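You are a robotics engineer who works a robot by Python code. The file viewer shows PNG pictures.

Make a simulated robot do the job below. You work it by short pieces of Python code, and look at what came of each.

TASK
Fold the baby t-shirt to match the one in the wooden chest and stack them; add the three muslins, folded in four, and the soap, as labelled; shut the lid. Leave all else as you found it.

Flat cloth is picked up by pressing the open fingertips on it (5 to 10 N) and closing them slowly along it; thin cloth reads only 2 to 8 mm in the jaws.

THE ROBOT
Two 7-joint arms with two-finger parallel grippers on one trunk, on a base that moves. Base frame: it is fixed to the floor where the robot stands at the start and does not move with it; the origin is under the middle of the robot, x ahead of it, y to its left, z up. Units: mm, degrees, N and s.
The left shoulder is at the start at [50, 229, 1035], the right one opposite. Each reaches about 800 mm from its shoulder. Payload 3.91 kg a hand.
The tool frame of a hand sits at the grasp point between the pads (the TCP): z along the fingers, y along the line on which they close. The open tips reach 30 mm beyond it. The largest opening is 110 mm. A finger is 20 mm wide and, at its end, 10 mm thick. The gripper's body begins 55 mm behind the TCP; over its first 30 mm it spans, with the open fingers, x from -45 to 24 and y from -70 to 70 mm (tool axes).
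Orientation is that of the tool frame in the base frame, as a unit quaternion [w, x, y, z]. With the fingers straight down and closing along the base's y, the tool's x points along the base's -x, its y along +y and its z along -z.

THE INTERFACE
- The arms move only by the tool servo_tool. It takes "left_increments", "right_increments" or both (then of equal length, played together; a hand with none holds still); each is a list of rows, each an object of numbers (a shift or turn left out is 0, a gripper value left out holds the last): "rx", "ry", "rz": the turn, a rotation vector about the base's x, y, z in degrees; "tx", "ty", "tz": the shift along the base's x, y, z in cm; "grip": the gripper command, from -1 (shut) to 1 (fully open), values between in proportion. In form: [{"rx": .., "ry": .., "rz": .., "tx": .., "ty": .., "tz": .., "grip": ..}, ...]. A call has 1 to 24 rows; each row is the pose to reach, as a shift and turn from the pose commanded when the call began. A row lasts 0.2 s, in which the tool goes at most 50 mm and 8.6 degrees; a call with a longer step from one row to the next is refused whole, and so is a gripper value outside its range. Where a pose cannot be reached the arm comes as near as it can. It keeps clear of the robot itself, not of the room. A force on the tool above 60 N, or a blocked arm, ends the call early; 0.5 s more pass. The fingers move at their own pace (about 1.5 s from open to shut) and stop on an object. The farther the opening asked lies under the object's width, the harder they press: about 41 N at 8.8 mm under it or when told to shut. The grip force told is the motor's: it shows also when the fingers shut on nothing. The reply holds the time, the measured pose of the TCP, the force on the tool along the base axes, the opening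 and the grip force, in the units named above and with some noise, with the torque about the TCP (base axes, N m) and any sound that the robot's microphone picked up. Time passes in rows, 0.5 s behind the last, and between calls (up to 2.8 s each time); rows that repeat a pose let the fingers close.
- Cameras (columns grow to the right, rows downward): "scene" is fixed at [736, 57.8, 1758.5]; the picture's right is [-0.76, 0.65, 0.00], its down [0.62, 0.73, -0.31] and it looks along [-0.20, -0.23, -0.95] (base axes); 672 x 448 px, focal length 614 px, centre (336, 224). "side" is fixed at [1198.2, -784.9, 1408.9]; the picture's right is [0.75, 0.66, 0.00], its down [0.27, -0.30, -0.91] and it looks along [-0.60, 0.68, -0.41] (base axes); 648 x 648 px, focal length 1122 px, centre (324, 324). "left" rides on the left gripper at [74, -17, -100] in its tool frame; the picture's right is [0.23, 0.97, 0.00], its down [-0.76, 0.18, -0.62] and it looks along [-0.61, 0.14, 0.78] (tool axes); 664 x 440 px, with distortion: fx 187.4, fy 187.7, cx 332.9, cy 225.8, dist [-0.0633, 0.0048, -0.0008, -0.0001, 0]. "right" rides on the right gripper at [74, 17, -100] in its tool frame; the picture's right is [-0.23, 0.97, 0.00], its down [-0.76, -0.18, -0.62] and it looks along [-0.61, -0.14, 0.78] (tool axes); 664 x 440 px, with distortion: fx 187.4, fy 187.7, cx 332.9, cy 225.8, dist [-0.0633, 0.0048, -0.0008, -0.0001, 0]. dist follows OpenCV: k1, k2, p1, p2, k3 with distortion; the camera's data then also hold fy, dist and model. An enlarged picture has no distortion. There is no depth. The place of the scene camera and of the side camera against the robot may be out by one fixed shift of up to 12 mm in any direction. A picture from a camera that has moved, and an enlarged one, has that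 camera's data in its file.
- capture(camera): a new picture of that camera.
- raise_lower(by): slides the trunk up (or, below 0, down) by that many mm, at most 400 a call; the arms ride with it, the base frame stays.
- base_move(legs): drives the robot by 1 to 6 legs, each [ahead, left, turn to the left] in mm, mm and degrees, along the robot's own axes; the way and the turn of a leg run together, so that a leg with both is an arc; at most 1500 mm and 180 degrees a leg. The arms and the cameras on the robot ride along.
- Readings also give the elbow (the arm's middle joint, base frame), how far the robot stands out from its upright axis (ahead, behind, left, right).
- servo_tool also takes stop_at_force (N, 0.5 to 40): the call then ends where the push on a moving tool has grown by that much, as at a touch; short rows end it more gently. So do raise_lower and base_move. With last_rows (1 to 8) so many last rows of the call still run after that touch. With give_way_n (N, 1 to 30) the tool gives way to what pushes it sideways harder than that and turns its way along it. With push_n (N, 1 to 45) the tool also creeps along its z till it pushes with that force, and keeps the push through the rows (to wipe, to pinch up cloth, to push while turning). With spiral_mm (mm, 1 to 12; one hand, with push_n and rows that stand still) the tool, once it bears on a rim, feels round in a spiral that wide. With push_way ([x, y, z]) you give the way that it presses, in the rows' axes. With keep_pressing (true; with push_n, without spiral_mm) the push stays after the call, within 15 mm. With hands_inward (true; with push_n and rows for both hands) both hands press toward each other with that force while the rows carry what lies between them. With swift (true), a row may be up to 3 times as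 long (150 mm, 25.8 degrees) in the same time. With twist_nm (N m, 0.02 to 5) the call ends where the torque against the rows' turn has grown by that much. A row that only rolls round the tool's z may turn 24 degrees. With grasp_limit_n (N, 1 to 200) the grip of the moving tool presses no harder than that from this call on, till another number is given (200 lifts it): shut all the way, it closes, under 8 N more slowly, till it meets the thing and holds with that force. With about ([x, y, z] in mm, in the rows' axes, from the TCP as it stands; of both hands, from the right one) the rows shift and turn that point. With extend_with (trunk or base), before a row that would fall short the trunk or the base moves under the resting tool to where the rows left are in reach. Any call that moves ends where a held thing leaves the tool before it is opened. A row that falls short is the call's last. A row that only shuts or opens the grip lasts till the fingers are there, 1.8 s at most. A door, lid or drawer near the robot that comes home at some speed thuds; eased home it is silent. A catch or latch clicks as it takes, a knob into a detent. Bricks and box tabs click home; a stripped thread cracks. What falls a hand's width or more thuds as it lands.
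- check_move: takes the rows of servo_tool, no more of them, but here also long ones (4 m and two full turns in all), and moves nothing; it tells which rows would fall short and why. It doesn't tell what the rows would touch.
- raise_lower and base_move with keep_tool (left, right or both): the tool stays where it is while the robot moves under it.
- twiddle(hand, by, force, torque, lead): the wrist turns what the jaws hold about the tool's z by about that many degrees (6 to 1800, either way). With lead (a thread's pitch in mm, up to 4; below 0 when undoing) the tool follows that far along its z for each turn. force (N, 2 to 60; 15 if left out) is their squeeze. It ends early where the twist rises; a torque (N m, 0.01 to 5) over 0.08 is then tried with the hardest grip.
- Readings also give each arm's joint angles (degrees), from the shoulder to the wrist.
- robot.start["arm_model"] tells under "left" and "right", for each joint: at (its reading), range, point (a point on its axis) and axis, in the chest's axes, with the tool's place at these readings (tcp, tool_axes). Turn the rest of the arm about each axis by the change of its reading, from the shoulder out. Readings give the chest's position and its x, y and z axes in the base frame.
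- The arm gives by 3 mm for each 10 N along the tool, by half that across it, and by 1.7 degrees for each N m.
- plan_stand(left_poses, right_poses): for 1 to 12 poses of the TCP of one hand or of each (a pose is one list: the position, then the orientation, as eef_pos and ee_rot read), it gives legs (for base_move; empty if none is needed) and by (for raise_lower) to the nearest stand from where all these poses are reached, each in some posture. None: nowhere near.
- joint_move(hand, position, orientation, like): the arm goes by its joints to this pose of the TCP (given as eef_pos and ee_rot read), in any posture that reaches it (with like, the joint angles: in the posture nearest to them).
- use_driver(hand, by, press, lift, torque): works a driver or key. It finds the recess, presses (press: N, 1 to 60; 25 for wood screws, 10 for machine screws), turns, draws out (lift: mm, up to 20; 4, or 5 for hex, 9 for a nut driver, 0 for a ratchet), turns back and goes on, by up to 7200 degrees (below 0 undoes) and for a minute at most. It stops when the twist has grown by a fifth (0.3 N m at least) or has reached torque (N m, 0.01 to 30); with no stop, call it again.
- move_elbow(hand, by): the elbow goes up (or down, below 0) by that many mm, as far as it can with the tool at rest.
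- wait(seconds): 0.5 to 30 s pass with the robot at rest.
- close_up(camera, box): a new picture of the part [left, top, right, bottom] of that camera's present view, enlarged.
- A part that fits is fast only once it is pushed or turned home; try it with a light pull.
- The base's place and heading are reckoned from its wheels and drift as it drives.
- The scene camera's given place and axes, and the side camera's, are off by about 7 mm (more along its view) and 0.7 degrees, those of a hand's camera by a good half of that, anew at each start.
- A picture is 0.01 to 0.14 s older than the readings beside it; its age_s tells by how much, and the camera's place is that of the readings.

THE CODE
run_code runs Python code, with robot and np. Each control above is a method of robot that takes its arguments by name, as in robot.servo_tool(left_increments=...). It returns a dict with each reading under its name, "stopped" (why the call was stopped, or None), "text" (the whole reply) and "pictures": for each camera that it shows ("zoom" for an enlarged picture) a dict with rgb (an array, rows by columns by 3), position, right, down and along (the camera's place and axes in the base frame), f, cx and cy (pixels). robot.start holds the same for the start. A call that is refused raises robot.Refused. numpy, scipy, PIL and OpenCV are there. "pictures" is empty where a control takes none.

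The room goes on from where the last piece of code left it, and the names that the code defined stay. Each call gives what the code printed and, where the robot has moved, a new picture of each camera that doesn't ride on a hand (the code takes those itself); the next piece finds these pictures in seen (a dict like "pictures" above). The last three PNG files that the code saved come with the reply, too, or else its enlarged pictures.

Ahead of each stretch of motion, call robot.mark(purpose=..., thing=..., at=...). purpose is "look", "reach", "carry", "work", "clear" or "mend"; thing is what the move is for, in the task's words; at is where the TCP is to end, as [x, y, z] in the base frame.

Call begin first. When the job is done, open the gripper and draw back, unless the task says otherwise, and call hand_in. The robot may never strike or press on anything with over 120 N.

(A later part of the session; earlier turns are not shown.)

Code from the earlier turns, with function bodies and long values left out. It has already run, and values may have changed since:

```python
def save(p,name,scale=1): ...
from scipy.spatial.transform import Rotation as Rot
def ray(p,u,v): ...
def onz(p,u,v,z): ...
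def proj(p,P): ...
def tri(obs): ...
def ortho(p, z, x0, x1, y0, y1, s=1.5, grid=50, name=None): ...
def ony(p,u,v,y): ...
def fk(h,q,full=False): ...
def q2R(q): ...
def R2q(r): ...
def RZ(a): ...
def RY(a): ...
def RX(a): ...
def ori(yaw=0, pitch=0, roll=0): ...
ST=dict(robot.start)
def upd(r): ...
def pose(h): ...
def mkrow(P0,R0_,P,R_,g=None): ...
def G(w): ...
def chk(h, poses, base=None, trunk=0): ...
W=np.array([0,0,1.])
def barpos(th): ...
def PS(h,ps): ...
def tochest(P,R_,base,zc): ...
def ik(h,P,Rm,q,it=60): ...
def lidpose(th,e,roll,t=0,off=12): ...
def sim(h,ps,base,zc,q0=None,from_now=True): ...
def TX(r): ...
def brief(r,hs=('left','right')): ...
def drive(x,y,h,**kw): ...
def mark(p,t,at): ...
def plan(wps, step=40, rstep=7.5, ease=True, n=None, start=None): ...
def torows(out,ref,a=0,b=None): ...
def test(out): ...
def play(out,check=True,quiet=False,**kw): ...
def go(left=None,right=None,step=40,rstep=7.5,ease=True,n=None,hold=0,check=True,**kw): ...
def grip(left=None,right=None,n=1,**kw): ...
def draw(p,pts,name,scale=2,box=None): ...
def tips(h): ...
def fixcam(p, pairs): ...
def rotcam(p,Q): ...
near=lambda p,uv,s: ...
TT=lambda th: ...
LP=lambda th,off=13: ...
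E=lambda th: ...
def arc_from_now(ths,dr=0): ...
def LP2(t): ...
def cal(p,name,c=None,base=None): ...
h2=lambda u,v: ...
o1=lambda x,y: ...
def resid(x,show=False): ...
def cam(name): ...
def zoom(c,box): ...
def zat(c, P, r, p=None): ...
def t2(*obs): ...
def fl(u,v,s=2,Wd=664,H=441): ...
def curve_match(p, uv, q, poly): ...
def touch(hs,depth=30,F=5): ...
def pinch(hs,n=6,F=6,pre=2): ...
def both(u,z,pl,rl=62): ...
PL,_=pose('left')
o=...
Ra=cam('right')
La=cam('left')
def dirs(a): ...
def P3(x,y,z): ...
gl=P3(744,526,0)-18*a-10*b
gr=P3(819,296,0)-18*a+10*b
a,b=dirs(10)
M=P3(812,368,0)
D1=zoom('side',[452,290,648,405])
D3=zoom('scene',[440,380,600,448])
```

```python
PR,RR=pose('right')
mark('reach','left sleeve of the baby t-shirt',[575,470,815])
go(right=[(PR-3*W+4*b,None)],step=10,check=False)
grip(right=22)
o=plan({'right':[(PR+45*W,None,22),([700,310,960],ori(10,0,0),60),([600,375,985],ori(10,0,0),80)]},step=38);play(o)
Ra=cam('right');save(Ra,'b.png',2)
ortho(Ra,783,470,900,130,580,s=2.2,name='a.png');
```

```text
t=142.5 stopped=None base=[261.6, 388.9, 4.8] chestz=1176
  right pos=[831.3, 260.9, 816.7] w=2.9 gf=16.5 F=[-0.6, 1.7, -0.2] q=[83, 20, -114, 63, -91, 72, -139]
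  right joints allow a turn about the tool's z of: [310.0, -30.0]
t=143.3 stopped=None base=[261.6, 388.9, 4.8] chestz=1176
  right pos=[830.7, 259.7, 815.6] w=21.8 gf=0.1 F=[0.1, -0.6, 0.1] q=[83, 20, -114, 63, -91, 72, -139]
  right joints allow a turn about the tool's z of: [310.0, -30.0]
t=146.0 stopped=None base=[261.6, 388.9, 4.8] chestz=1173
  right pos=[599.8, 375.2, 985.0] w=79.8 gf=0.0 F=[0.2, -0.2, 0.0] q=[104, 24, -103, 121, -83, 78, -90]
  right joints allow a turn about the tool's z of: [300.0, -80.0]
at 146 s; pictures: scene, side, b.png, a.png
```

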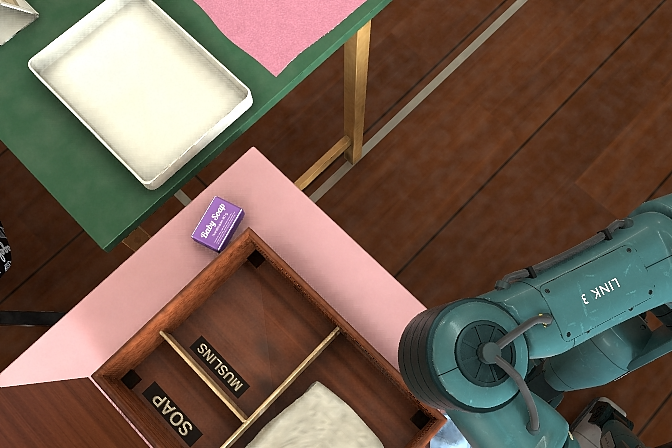

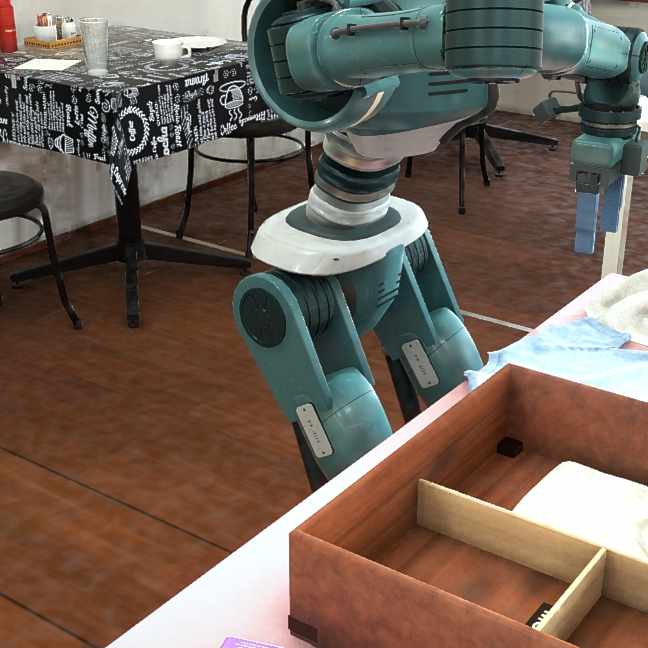

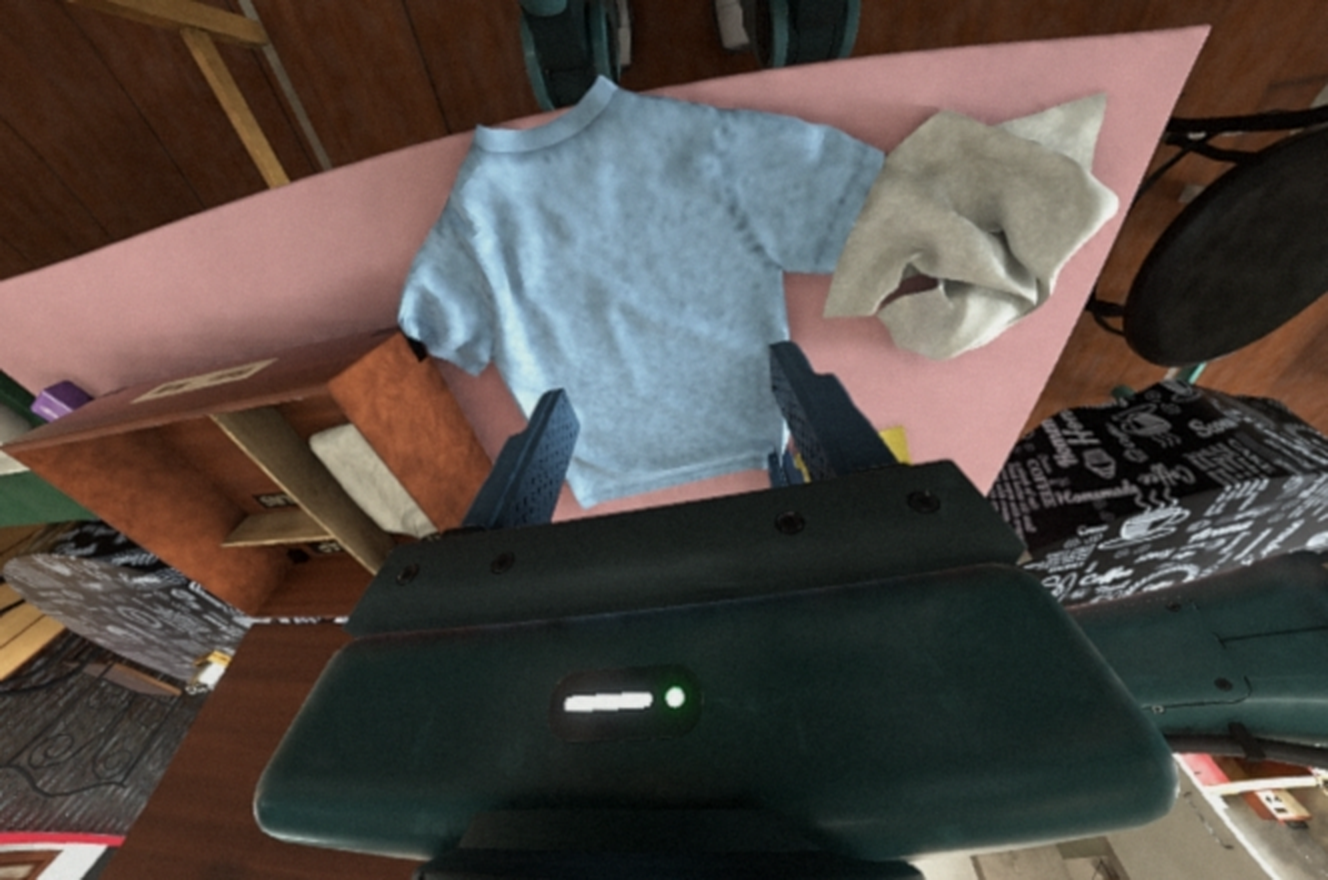

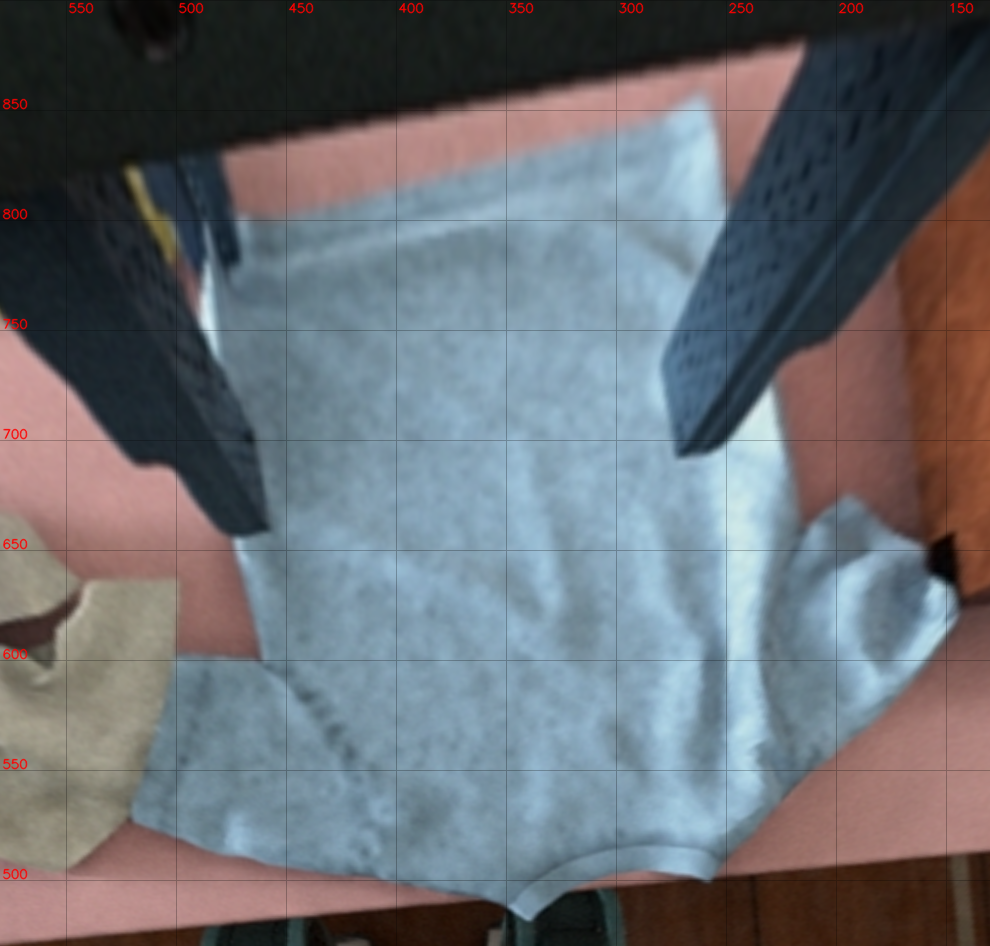

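```python
AX=13.2;a,b=dirs(AX);C0=P3(491,299,0)
S=lambda s,t,z: C0+s*a+t*b+z*W
def pinch(hs,F=6,pre=3,n=3):
    ar={}
    for h in hs:
        w=ST[h+'_width'];ar[h+'_increments']=[dict(grip=G(w))]*pre+[dict(grip=G(w*(1-(i+1)/n))) for i in range(n)]
    return brief(robot.servo_tool(**ar,push_n=F),hs)
o=plan({'right':[(S(108,150,880),ori(AX,0,0),30),(S(108,160,850),None,30),(S(108,160,818),None,30)]},step=30);print(test(o));play(o)
pinch(['right'])
save(zoom('right',[230,110,440,250]),'b.png',1.5)
```

```text
every row is in reach
t=148.1 stopped=None base=[261.6, 388.9, 4.8] chestz=1174
  right pos=[559.0, 480.1, 817.9] w=30.4 gf=0.1 F=[0.0, -0.1, 0.1] q=[84, -1, -116, 101, -101, 66, -83]
  right joints allow a turn about the tool's z of: [290.0, -90.0]
t=154.8 stopped=None base=[261.6, 388.9, 4.8] chestz=1173
  right pos=[560.0, 480.2, 812.2] w=3.1 gf=41.5 F=[0.5, 0.6, 5.3] q=[83, -1, -116, 100, -102, 66, -83]
  right joints allow a turn about the tool's z of: [290.0, -90.0]
at 155 s; pictures: scene, side, b.png
```

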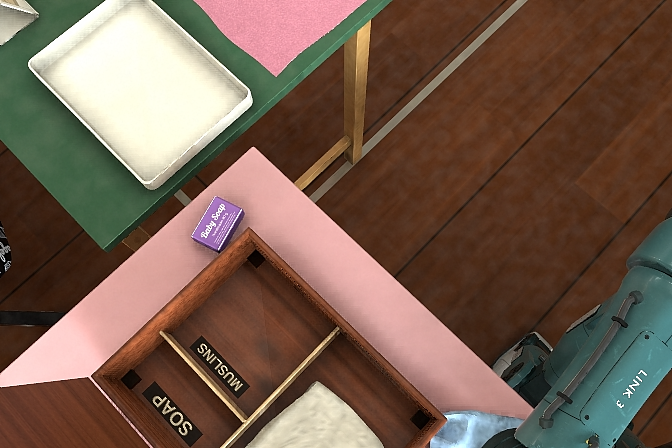

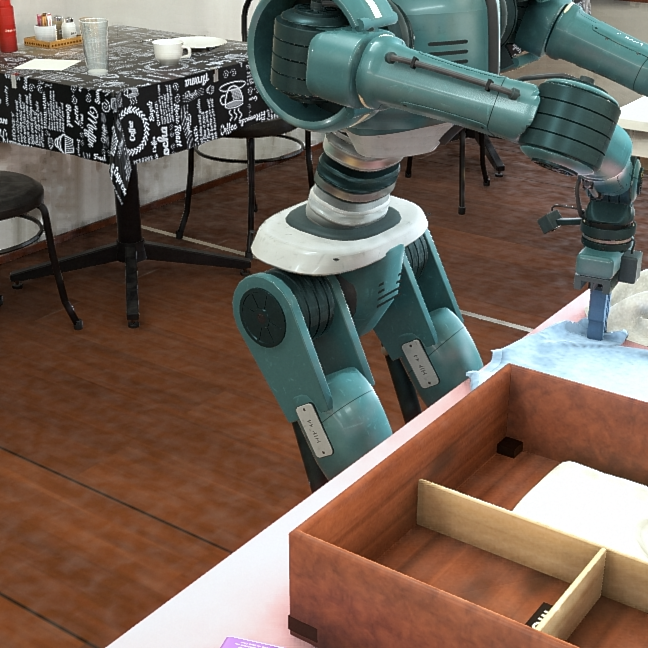

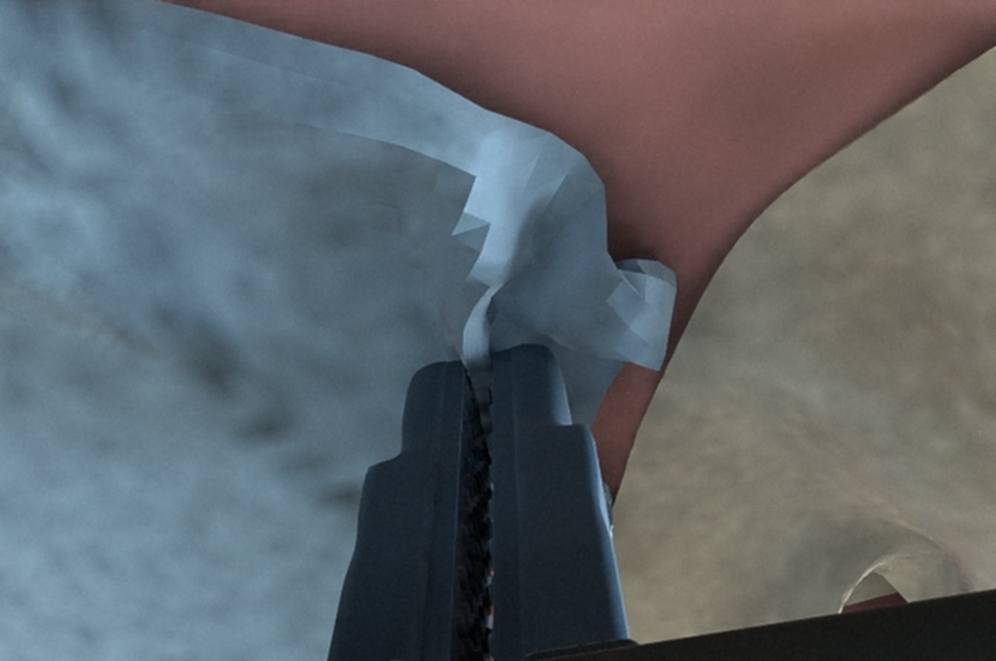

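```python
def arc(P,d,dirv,z0,z1,hk=.85,n=8):
    # half-circle from P along dirv over the distance d
    out=[]
    for k in range(1,n+1):
        th=np.pi*k/n;Q=np.array(P,float)+dirv*d*(1-np.cos(th))/2
        Q[2]=z0+(z1-z0)*k/n+hk*d/2*np.sin(th);out.append(Q)
    return out
PL,RL=pose('left');PR,RR=pose('right')
al=arc(PL,70,-b,820,829,.9);ar=arc(PR,158,-b,816,826,.8)
mark('work','left side of the baby t-shirt',ar[-1])
lean=lambda k,s,m=20: Rot.from_rotvec(a*np.radians(s*m*k))*ori(AX,0,0)
o=plan({'left':[(p,lean((i+1)/8,1)) for i,p in enumerate(al)],'right':[(p,lean((i+1)/8,1)) for i,p in enumerate(ar)]},step=14)
print(lean(1,1).apply([0,0,1]),len(o['left']),test(o))
```

```text
[-0.0781006   0.3329836  -0.93969262] 18 left hand would fall short: row 17, 18 (row 17: joint 2 at its end (1 is at the shoulder); short by 4.0 mm and 1.0 degrees; the last pose is in reach with the trunk moved by -50.0 mm; with extend_with the robot looks for a place from which the rows are in reach)
at 155 s; pictures: scene, side
```

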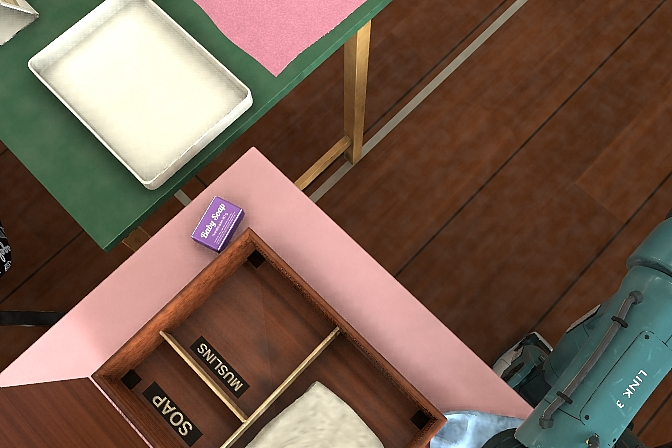

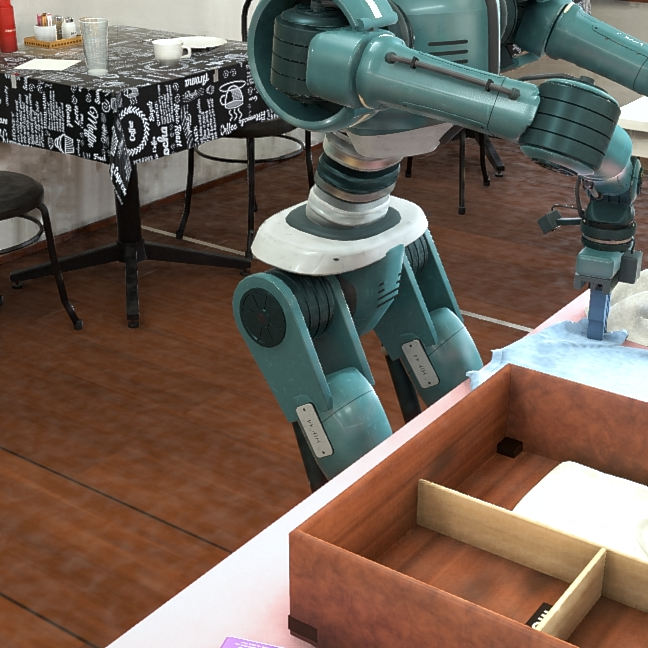

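```python
def tp(P,R_,w=None):
    # P is given as the TCP of an upright hand; keep the fingertips there while the hand leans
    return (np.array(P,float)-30*W-30*R_.apply([0,0,1]),R_,w)
o=plan({'left':[tp(p,Rot.from_rotvec(a*np.radians(8*(i+1)/8))*ori(AX,8*(i+1)/8,0)) for i,p in enumerate(al)],'right':[tp(p,lean((i+1)/8,1)) for i,p in enumerate(ar)]},step=14)
play(o)
La=cam('left');Ra=cam('right');save(La,'a.png',1.5);save(Ra,'b.png',1.5)
D1=zoom('side',[452,290,648,405]);save(D1,'c.png',1.5)
```

```text
t=158.8 stopped=None base=[261.6, 388.9, 4.8] chestz=1174
  left pos=[804.8, 405.3, 828.2] w=2.7 gf=41.1 F=[0.2, 0.2, 0.5] q=[74, -6, -95, 49, 69, -81, 67]
  right pos=[597.9, 316.1, 822.0] w=2.9 gf=41.3 F=[0.6, 0.9, 0.1] q=[84, 43, -120, 120, -105, 45, -109]
  left joints allow a turn about the tool's z of: [240.0, -110.0] | right joints allow a turn about the tool's z of: [290.0, -70.0]
at 159 s; pictures: scene, side, a.png, b.png, c.png
```

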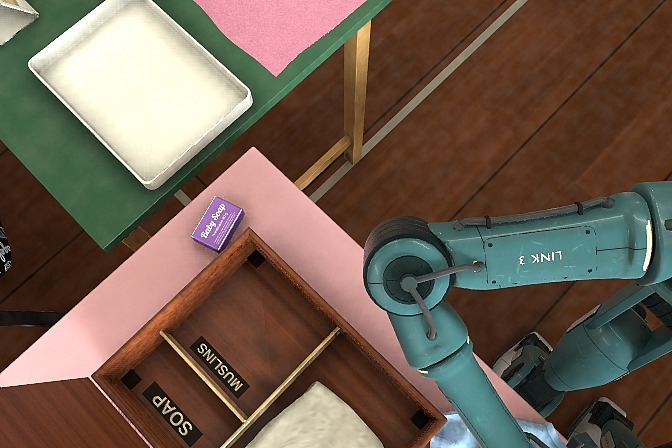

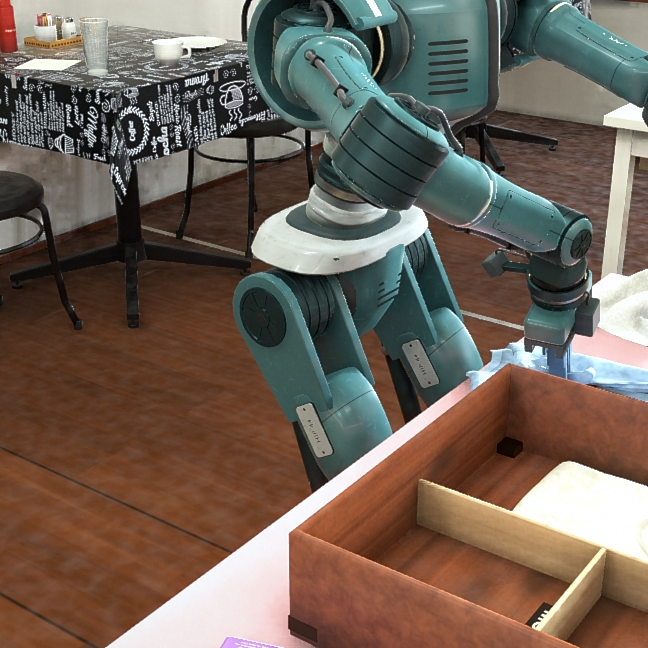

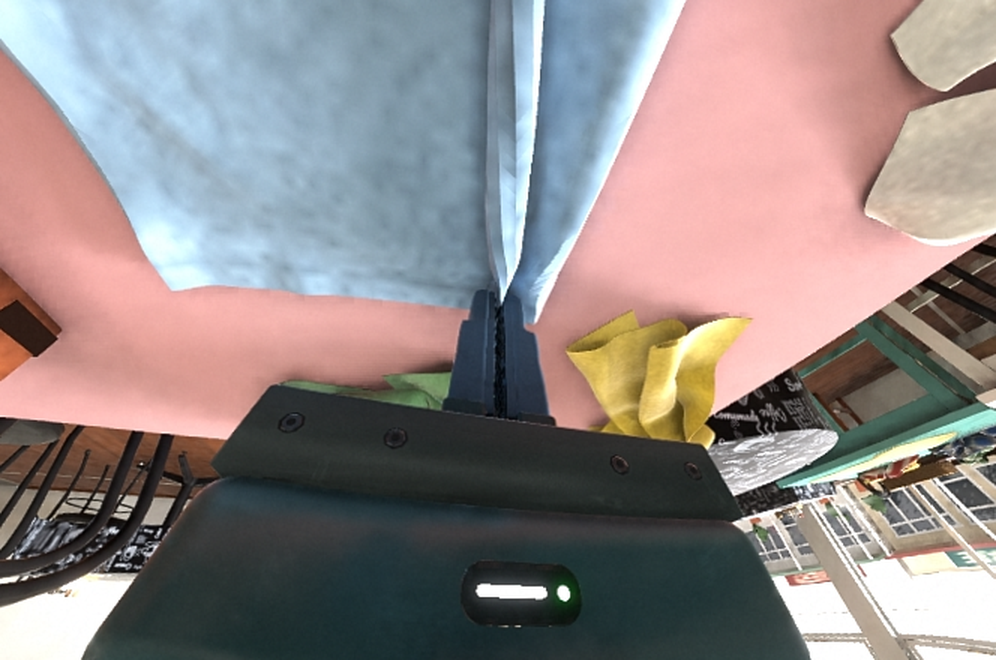

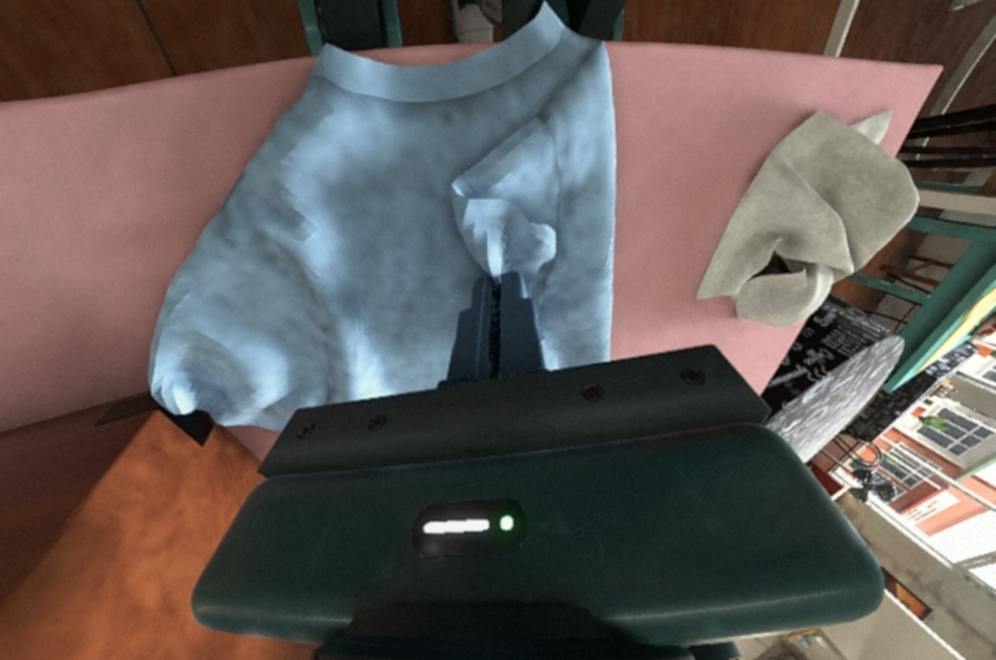

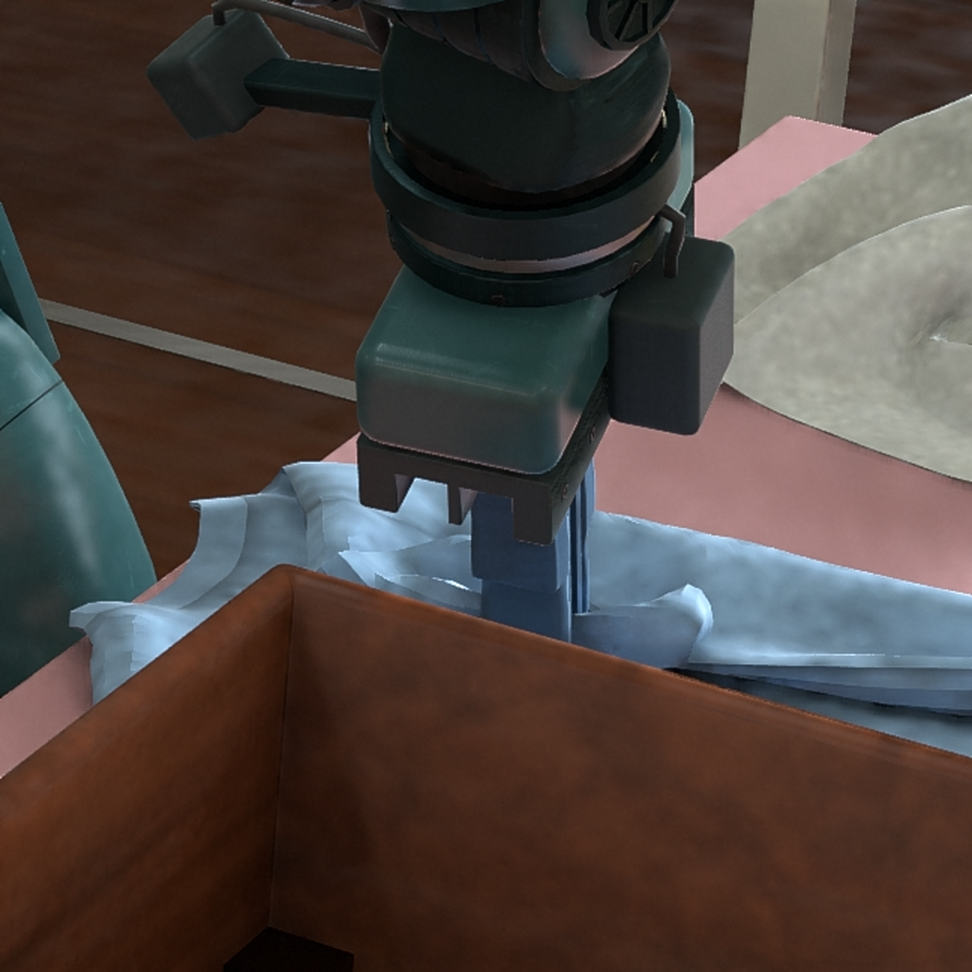

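```python
def st(P): d=np.array(P)-C0;return round(d@a),round(d@b)
def px(p,u,v,s,z): return onz(p,(u+.5)/s-.5,(v+.5)/s-.5,z)
print('R cam fold',[st(px(Ra,u,v,1.5,790)) for u,v in [(604,42),(617,200),(611,360)]],'neck',[st(px(Ra,u,v,1.5,788)) for u,v in [(327,43),(545,2)]])
print('L cam fold',[st(px(La,u,v,1.5,793)) for u,v in [(686,0),(610,165),(535,322)]],'hem right',st(px(La,171,291,1.5,789)))
```

```text
R cam fold [(18, 72), (83, 77), (201, 74)] neck [(0, -32), (2, 48)]
L cam fold [(213, 67), (260, 66), (345, 62)] hem right (349, -124)
at 159 s; pictures: none, as the robot has not moved
```

```python
PL,RL=pose('left');PR,RR=pose('right')
mark('clear','left side of the baby t-shirt',S(100,0,950))
go(left=[(PL-5*W,None)],right=[(PR-3*W,None)],step=10,check=False)
grip(left=17,right=17)
mark('reach','right side of the baby t-shirt',S(328,-111,815))
o=plan({'left':[(PL+40*W-8*b,None,17),([730,480,920],ori(AX,0,0),30),([620,440,960],ori(AX,0,0),60)],'right':[(PR+40*W-12*b,None,17),([660,240,930],ori(AX,0,0),30),([790,255,945],ori(AX,0,0),36)]},step=32);print(test(o));play(o)
La=cam('left');Ra=cam('right')
ortho(La,787,470,900,130,580,s=2.2,name='a.png');ortho(Ra,787,600,900,130,580,s=2.2,name='b.png');
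```

```text
t=159.6 stopped=None base=[261.6, 388.9, 4.8] chestz=1174
  left pos=[805.3, 405.3, 823.1] w=2.7 gf=41.0 F=[0.2, 0.1, 0.5] q=[73, -7, -95, 48, 68, -80, 67]
  right pos=[598.6, 316.1, 819.1] w=2.9 gf=40.9 F=[0.8, 0.8, 0.4] q=[84, 43, -120, 120, -105, 45, -109]
  left joints allow a turn about the tool's z of: [240.0, -110.0] | right joints allow a turn about the tool's z of: [290.0, -70.0]
t=160.2 stopped=None base=[261.6, 388.9, 4.8] chestz=1174
  left pos=[805.3, 405.3, 823.1] w=16.8 gf=0.1 F=[0.1, 0.1, 0.3] q=[73, -7, -95, 48, 68, -80, 67]
  right pos=[598.5, 316.1, 819.1] w=17.0 gf=0.1 F=[0.5, 0.9, 0.0] q=[84, 43, -120, 120, -105, 45, -109]
  left joints allow a turn about the tool's z of: [240.0, -110.0] | right joints allow a turn about the tool's z of: [290.0, -70.0]
every row is in reach
t=162.9 stopped=None base=[261.6, 388.9, 4.8] chestz=1173
  left pos=[619.4, 440.0, 959.9] w=59.6 gf=0.1 F=[0.1, 0.1, -0.1] q=[81, 20, -85, 112, 83, -95, 100]
  right pos=[789.6, 255.0, 944.4] w=35.9 gf=0.0 F=[-0.1, -0.1, -0.1] q=[100, 35, -112, 89, -81, 74, -137]
  left joints allow a turn about the tool's z of: [270.0, -70.0] | right joints allow a turn about the tool's z of: [320.0, -30.0]
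at 163 s; pictures: scene, side, a.png, b.png
```

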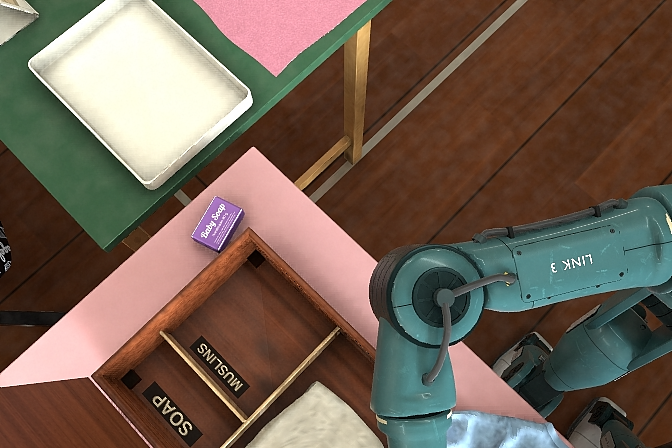

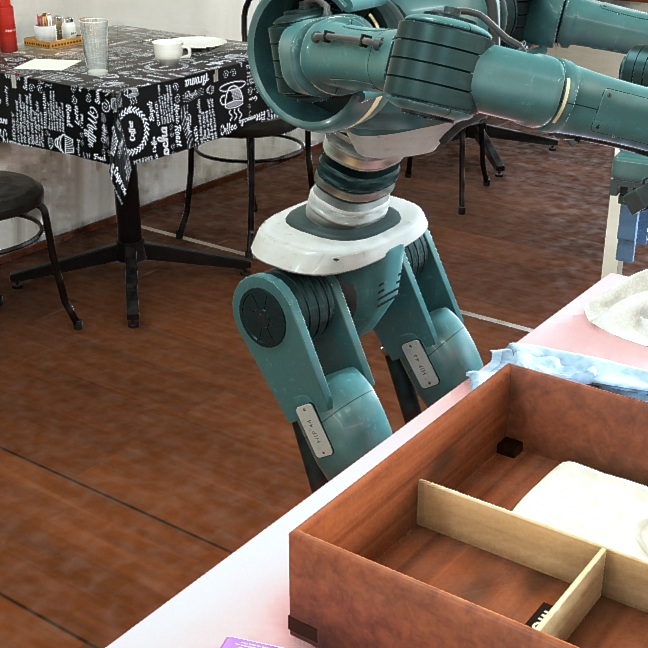

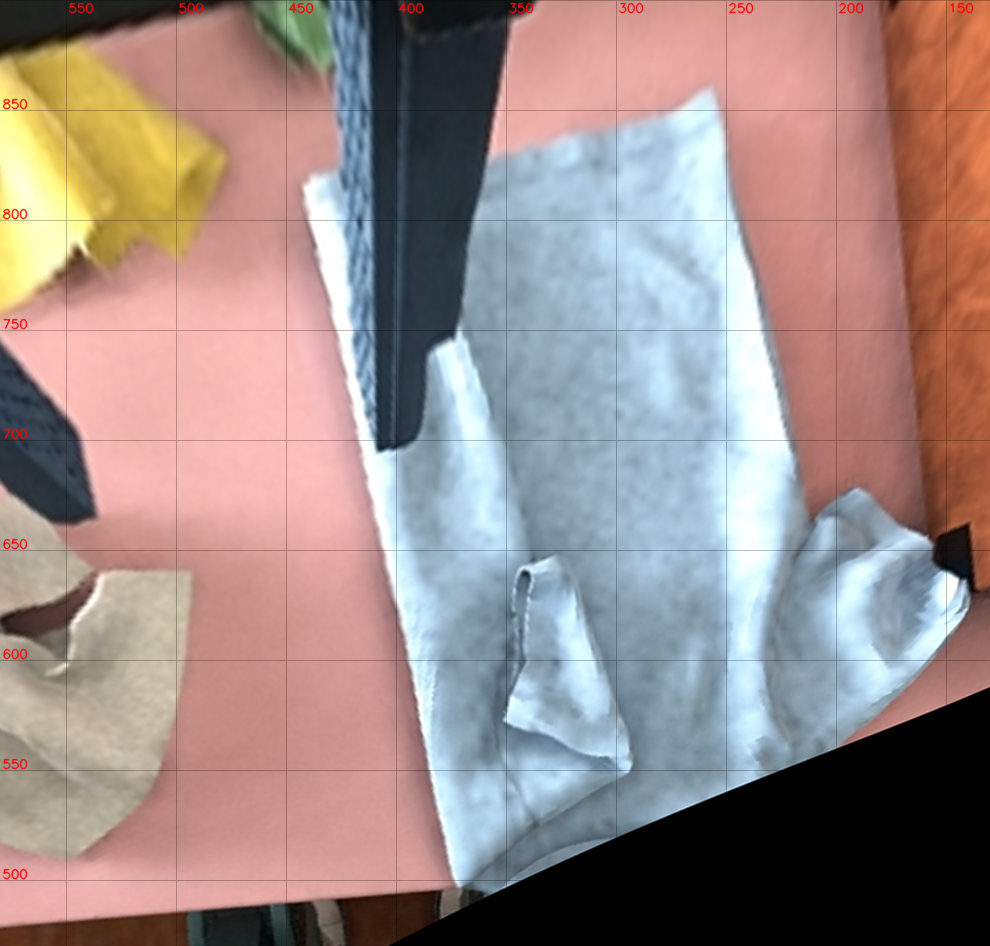

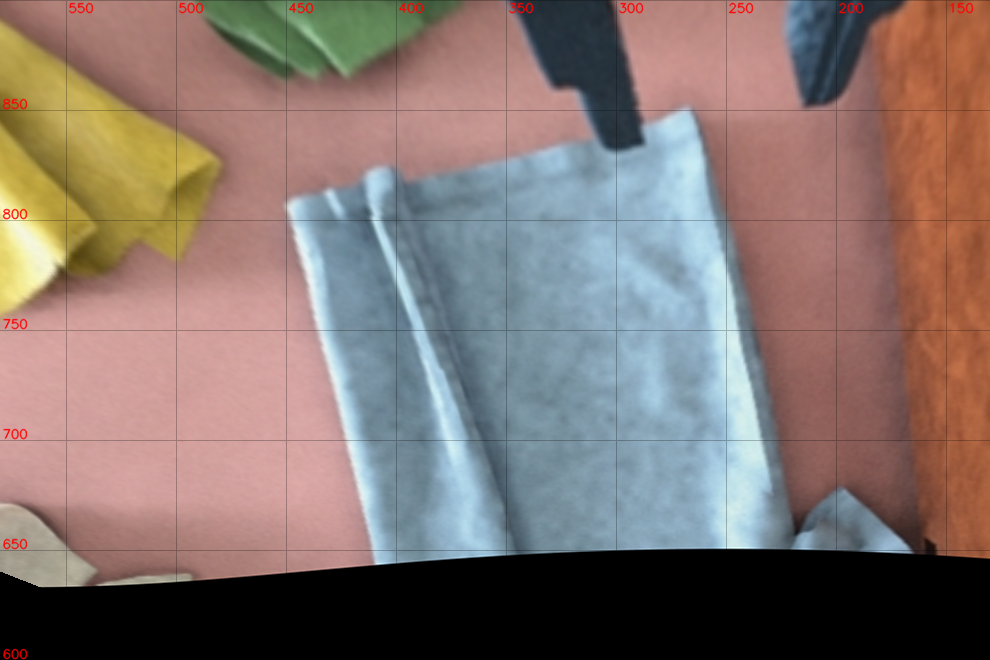

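```python
RLs=ori(AX,22,0)
o=plan({'left':[tp([595,300,950],ori(AX,12,0),36),tp([588,185,880],RLs,36)],'right':[(S(322,-104,900),None,36),(S(324,-104,850),None,36)]},step=32);print(test(o));play(o)
D1=zat('left',[610,180,790],85);save(D1,'a.png',1.5)
ortho(D1,790,520,720,100,300,s=4,name='b.png');
```

```text
left hand would fall short: row 9, 10 (row 9: joint 2 at its end (1 is at the shoulder); short by 34.0 mm and 2.0 degrees; no clear posture reaches the last pose from here; it does with the base -71.0 mm ahead and -71.0 to the left; it does with the tool turned by [-14.0, -3.0, -6.0] degrees about the base axes; with extend_with the robot looks for a place from which the rows are in reach)
Traceback (most recent call last):
  File "code64", line 3, in <module>
    o=plan({'left':[tp([595,300,950],ori(AX,12,0),36),tp([588,185,880],RLs,36)],'right':[(S(322,-104,900),None,36),(S(324,-104,850),None,36)]},step=32);print(test(o));play(o)
                                                                                                                                                                       ~~~~^^^
  File "code11", line 40, in play
    if 'fall short' in t and 'no row' not in t.lower(): raise RuntimeError(t)
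                                                        ^^^^^^^^^^^^^^^^^^^^^
RuntimeError: left hand would fall short: row 9, 10 (row 9: joint 2 at its end (1 is at the shoulder); short by 34.0 mm and 2.0 degrees; no clear posture reaches the last pose from here; it does with the base -71.0 mm ahead and -71.0 to the left; it does with the tool turned by [-14.0, -3.0, -6.0] degrees about the base axes; with extend_with the robot looks for a place from which the rows are in reach)
at 163 s; pictures: scene, side
```

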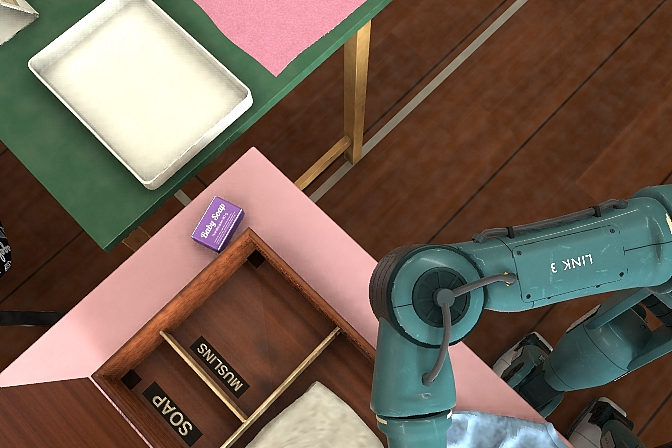

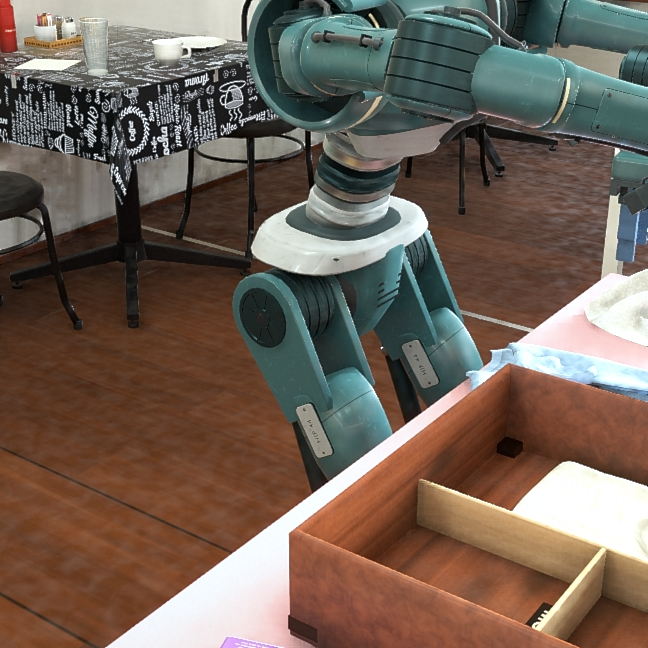

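```python
drive(258,258,5,keep_tool='right')
o=plan({'left':[tp([595,250,930],ori(AX,14,0),36),tp([588,185,880],RLs,36)],'right':[(S(322,-104,900),ori(AX,0,0),36),(S(324,-104,860),None,36)]},step=30);print(test(o));play(o)
D1=zat('left',[610,180,790],85);save(D1,'a.png',1.5)
ortho(D1,790,520,720,100,300,s=4,name='b.png')
D2=zat('right',[830,270,790],60);ortho(D2,786,770,890,200,340,s=5,name='c.png');
```

```text
t=166.3 stopped=None base=[264.2, 260.8, 5.2] chestz=1173
  left pos=[617.6, 311.4, 960.0] w=59.6 gf=0.1 F=[-0.3, 0.3, 0.5] q=[81, 20, -85, 112, 83, -95, 100]
  right pos=[790.7, 256.3, 944.8] w=35.9 gf=0.1 F=[0.0, -0.1, -0.2] q=[98, 14, -110, 75, -78, 75, -130]
every row is in reach
t=168.0 stopped=None base=[264.2, 260.7, 5.2] chestz=1172
  left pos=[578.0, 182.4, 877.9] w=35.7 gf=0.1 F=[0.4, 0.3, 0.5] q=[76, -9, -103, 104, 56, -95, 123]
  right pos=[830.1, 270.7, 860.4] w=35.9 gf=0.0 F=[0.1, 0.0, 0.0] q=[86, 5, -111, 54, -80, 70, -140]
  left joints allow a turn about the tool's z of: [310.0, -70.0] | right joints allow a turn about the tool's z of: [320.0, -30.0]
at 168 s; pictures: scene, side, a.png, b.png, c.png
```

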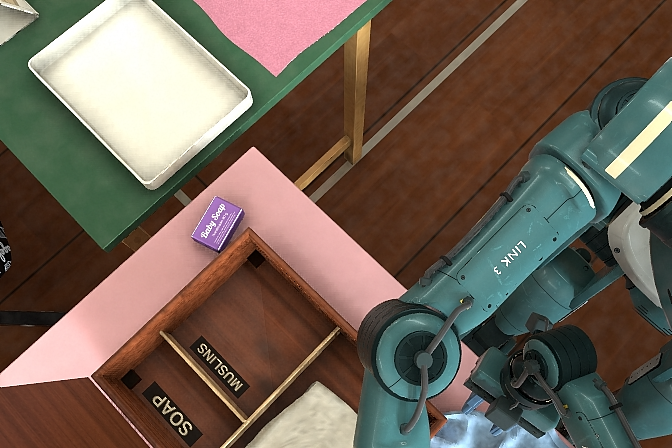

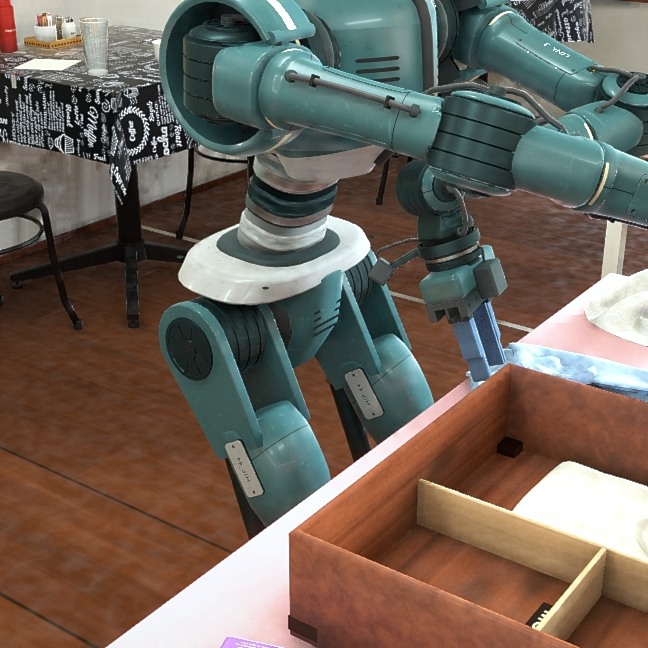

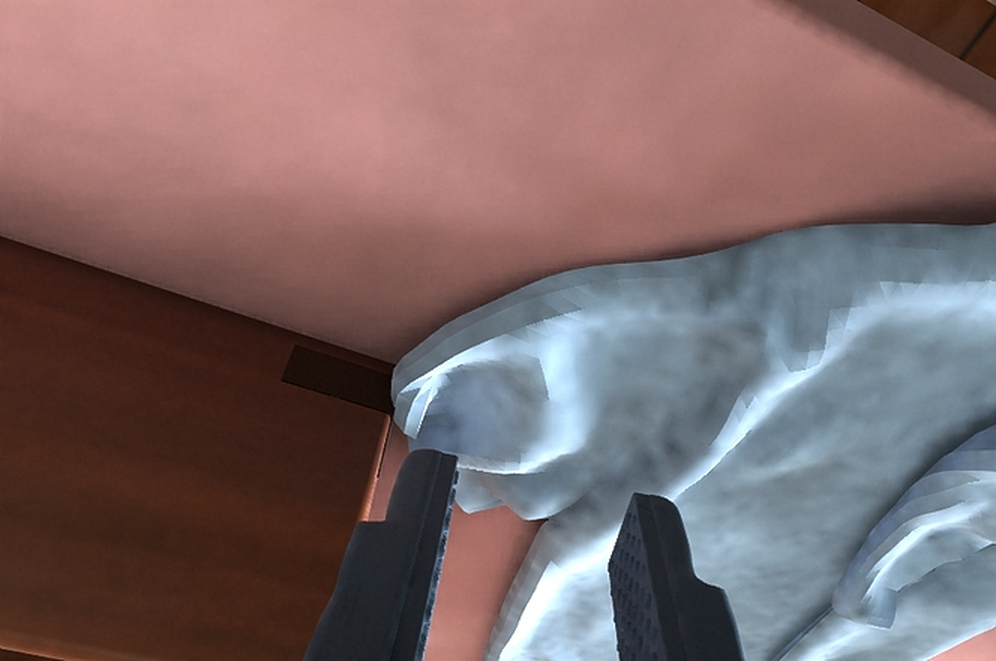

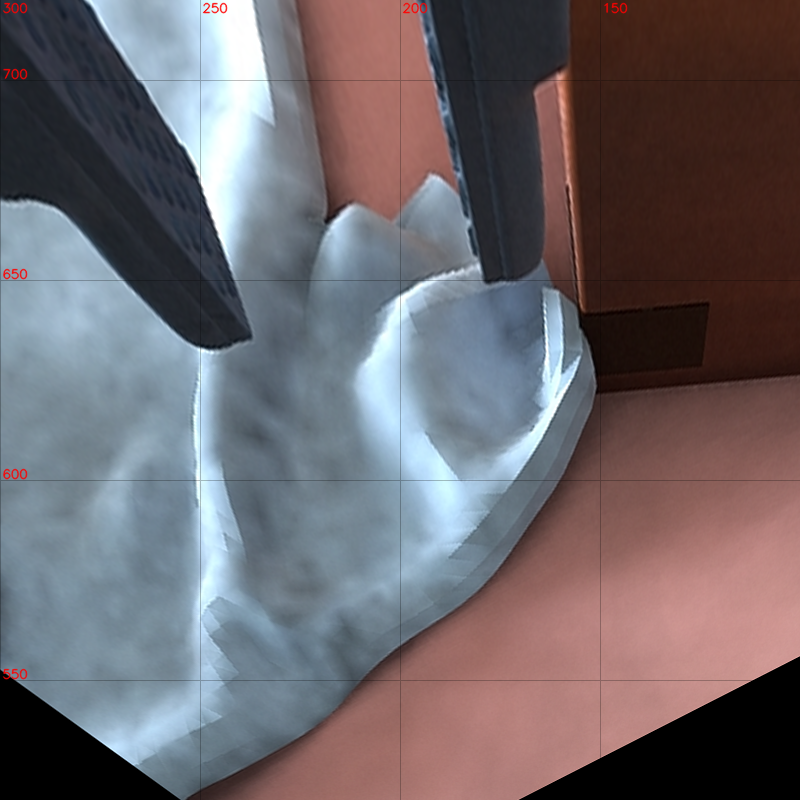

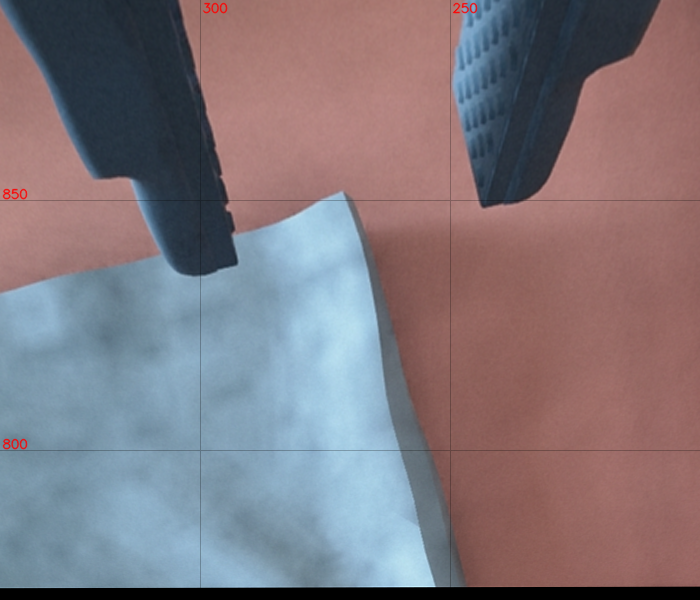

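```python
go(left=[tp([592,175,850],RLs),tp([595,173,826],RLs)],right=[([828,275,840],None),([828,275,818],None)],step=20)
pinch(['left','right'])
save(zoom('left',[230,110,440,250]),'a.png',1.2);save(zoom('right',[230,110,440,250]),'b.png',1.2)
```

```text
t=169.3 stopped=None base=[264.2, 260.7, 5.2] chestz=1172
  left pos=[583.1, 170.5, 823.8] w=35.7 gf=0.0 F=[0.3, 0.1, 0.2] q=[71, -11, -108, 96, 50, -90, 122]
  right pos=[828.0, 275.8, 817.7] w=35.9 gf=0.0 F=[0.0, 0.0, -0.1] q=[81, 2, -112, 49, -82, 68, -142]
  left joints allow a turn about the tool's z of: [300.0, -90.0] | right joints allow a turn about the tool's z of: [320.0, -30.0]
t=176.1 stopped=None base=[264.2, 260.7, 5.2] chestz=1173
  left pos=[586.8, 171.2, 815.9] w=3.8 gf=6.6 F=[0.4, 0.7, 4.3] q=[70, -11, -109, 94, 50, -89, 121]
  right pos=[828.1, 276.1, 811.0] w=3.8 gf=10.3 F=[-0.6, 0.7, 6.2] q=[80, 2, -112, 47, -82, 67, -143]
  left joints allow a turn about the tool's z of: [300.0, -90.0] | right joints allow a turn about the tool's z of: [320.0, -30.0]
at 176 s; pictures: scene, side, a.png, b.png
```

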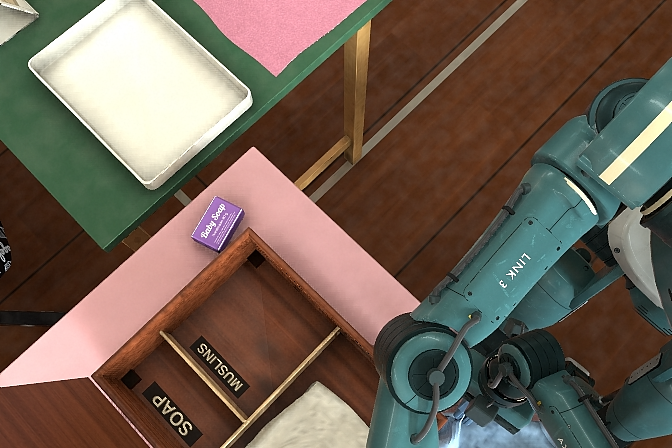

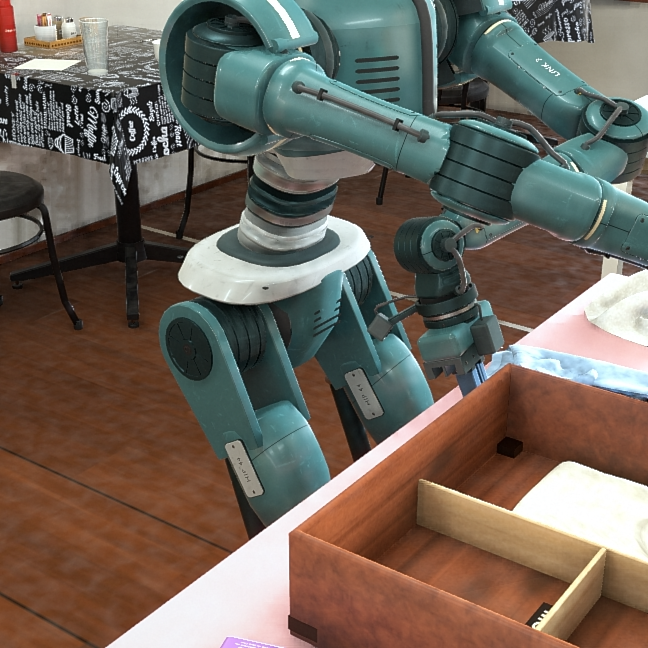

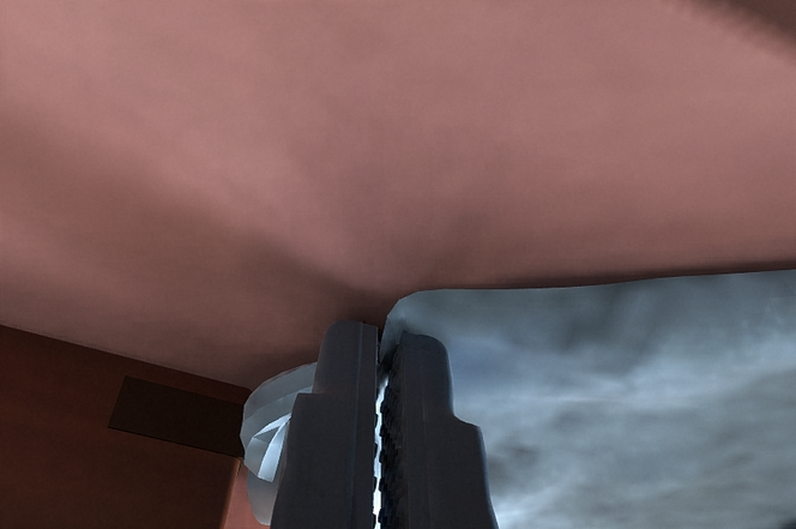

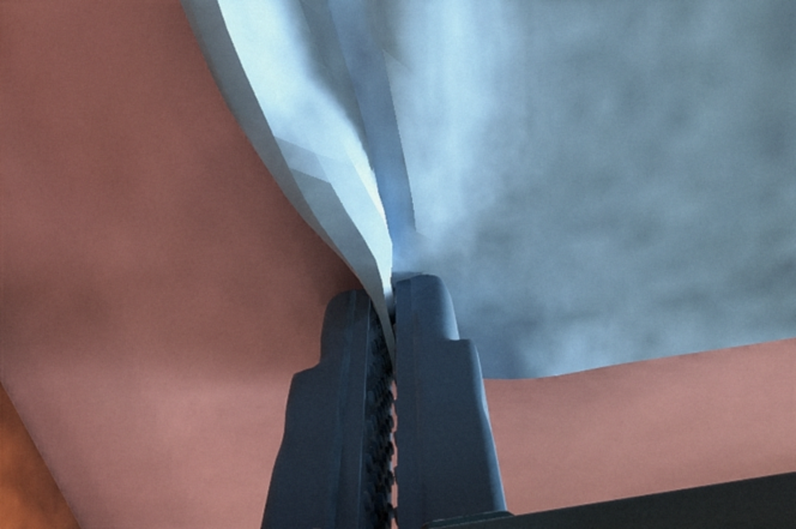

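```python
def tipz(h):
    P,R_=pose(h);return P+30*R_.apply([0,0,1])+30*W
PL=tipz('left');PR=tipz('right')
al=arc(PL,138,b-0.04*a,822,838,.8);ar=arc(PR,66,b,815,826,.9)
mark('work','right side of the baby t-shirt',ar[-1])
ln=lambda d,p: Rot.from_rotvec(a*np.radians(d))*ori(AX,p,0)
o=plan({'left':[tp(p,ln(-20*(i+1)/8,22-14*(i+1)/8),0) for i,p in enumerate(al)],'right':[tp(p,ln(-10*(i+1)/8,6*(i+1)/8),0) for i,p in enumerate(ar)]},step=14)
print(test(o));play(o)
La=cam('left');Ra=cam('right');save(La,'a.png',1.5);save(Ra,'b.png',1.5)
```

```text
every row is in reach
t=179.8 stopped=None base=[264.2, 260.7, 5.2] chestz=1173
  left pos=[554.4, 315.9, 832.9] w=3.6 gf=5.9 F=[-0.2, 0.7, 0.3] q=[68, 33, -106, 129, 42, -66, 115]
  right pos=[809.1, 344.0, 821.8] w=3.6 gf=10.0 F=[-0.2, -0.6, 0.2] q=[82, -12, -117, 42, -88, 71, -131]
  left joints allow a turn about the tool's z of: [340.0, -120.0] | right joints allow a turn about the tool's z of: [300.0, -40.0]
at 180 s; pictures: scene, side, a.png, b.png
```

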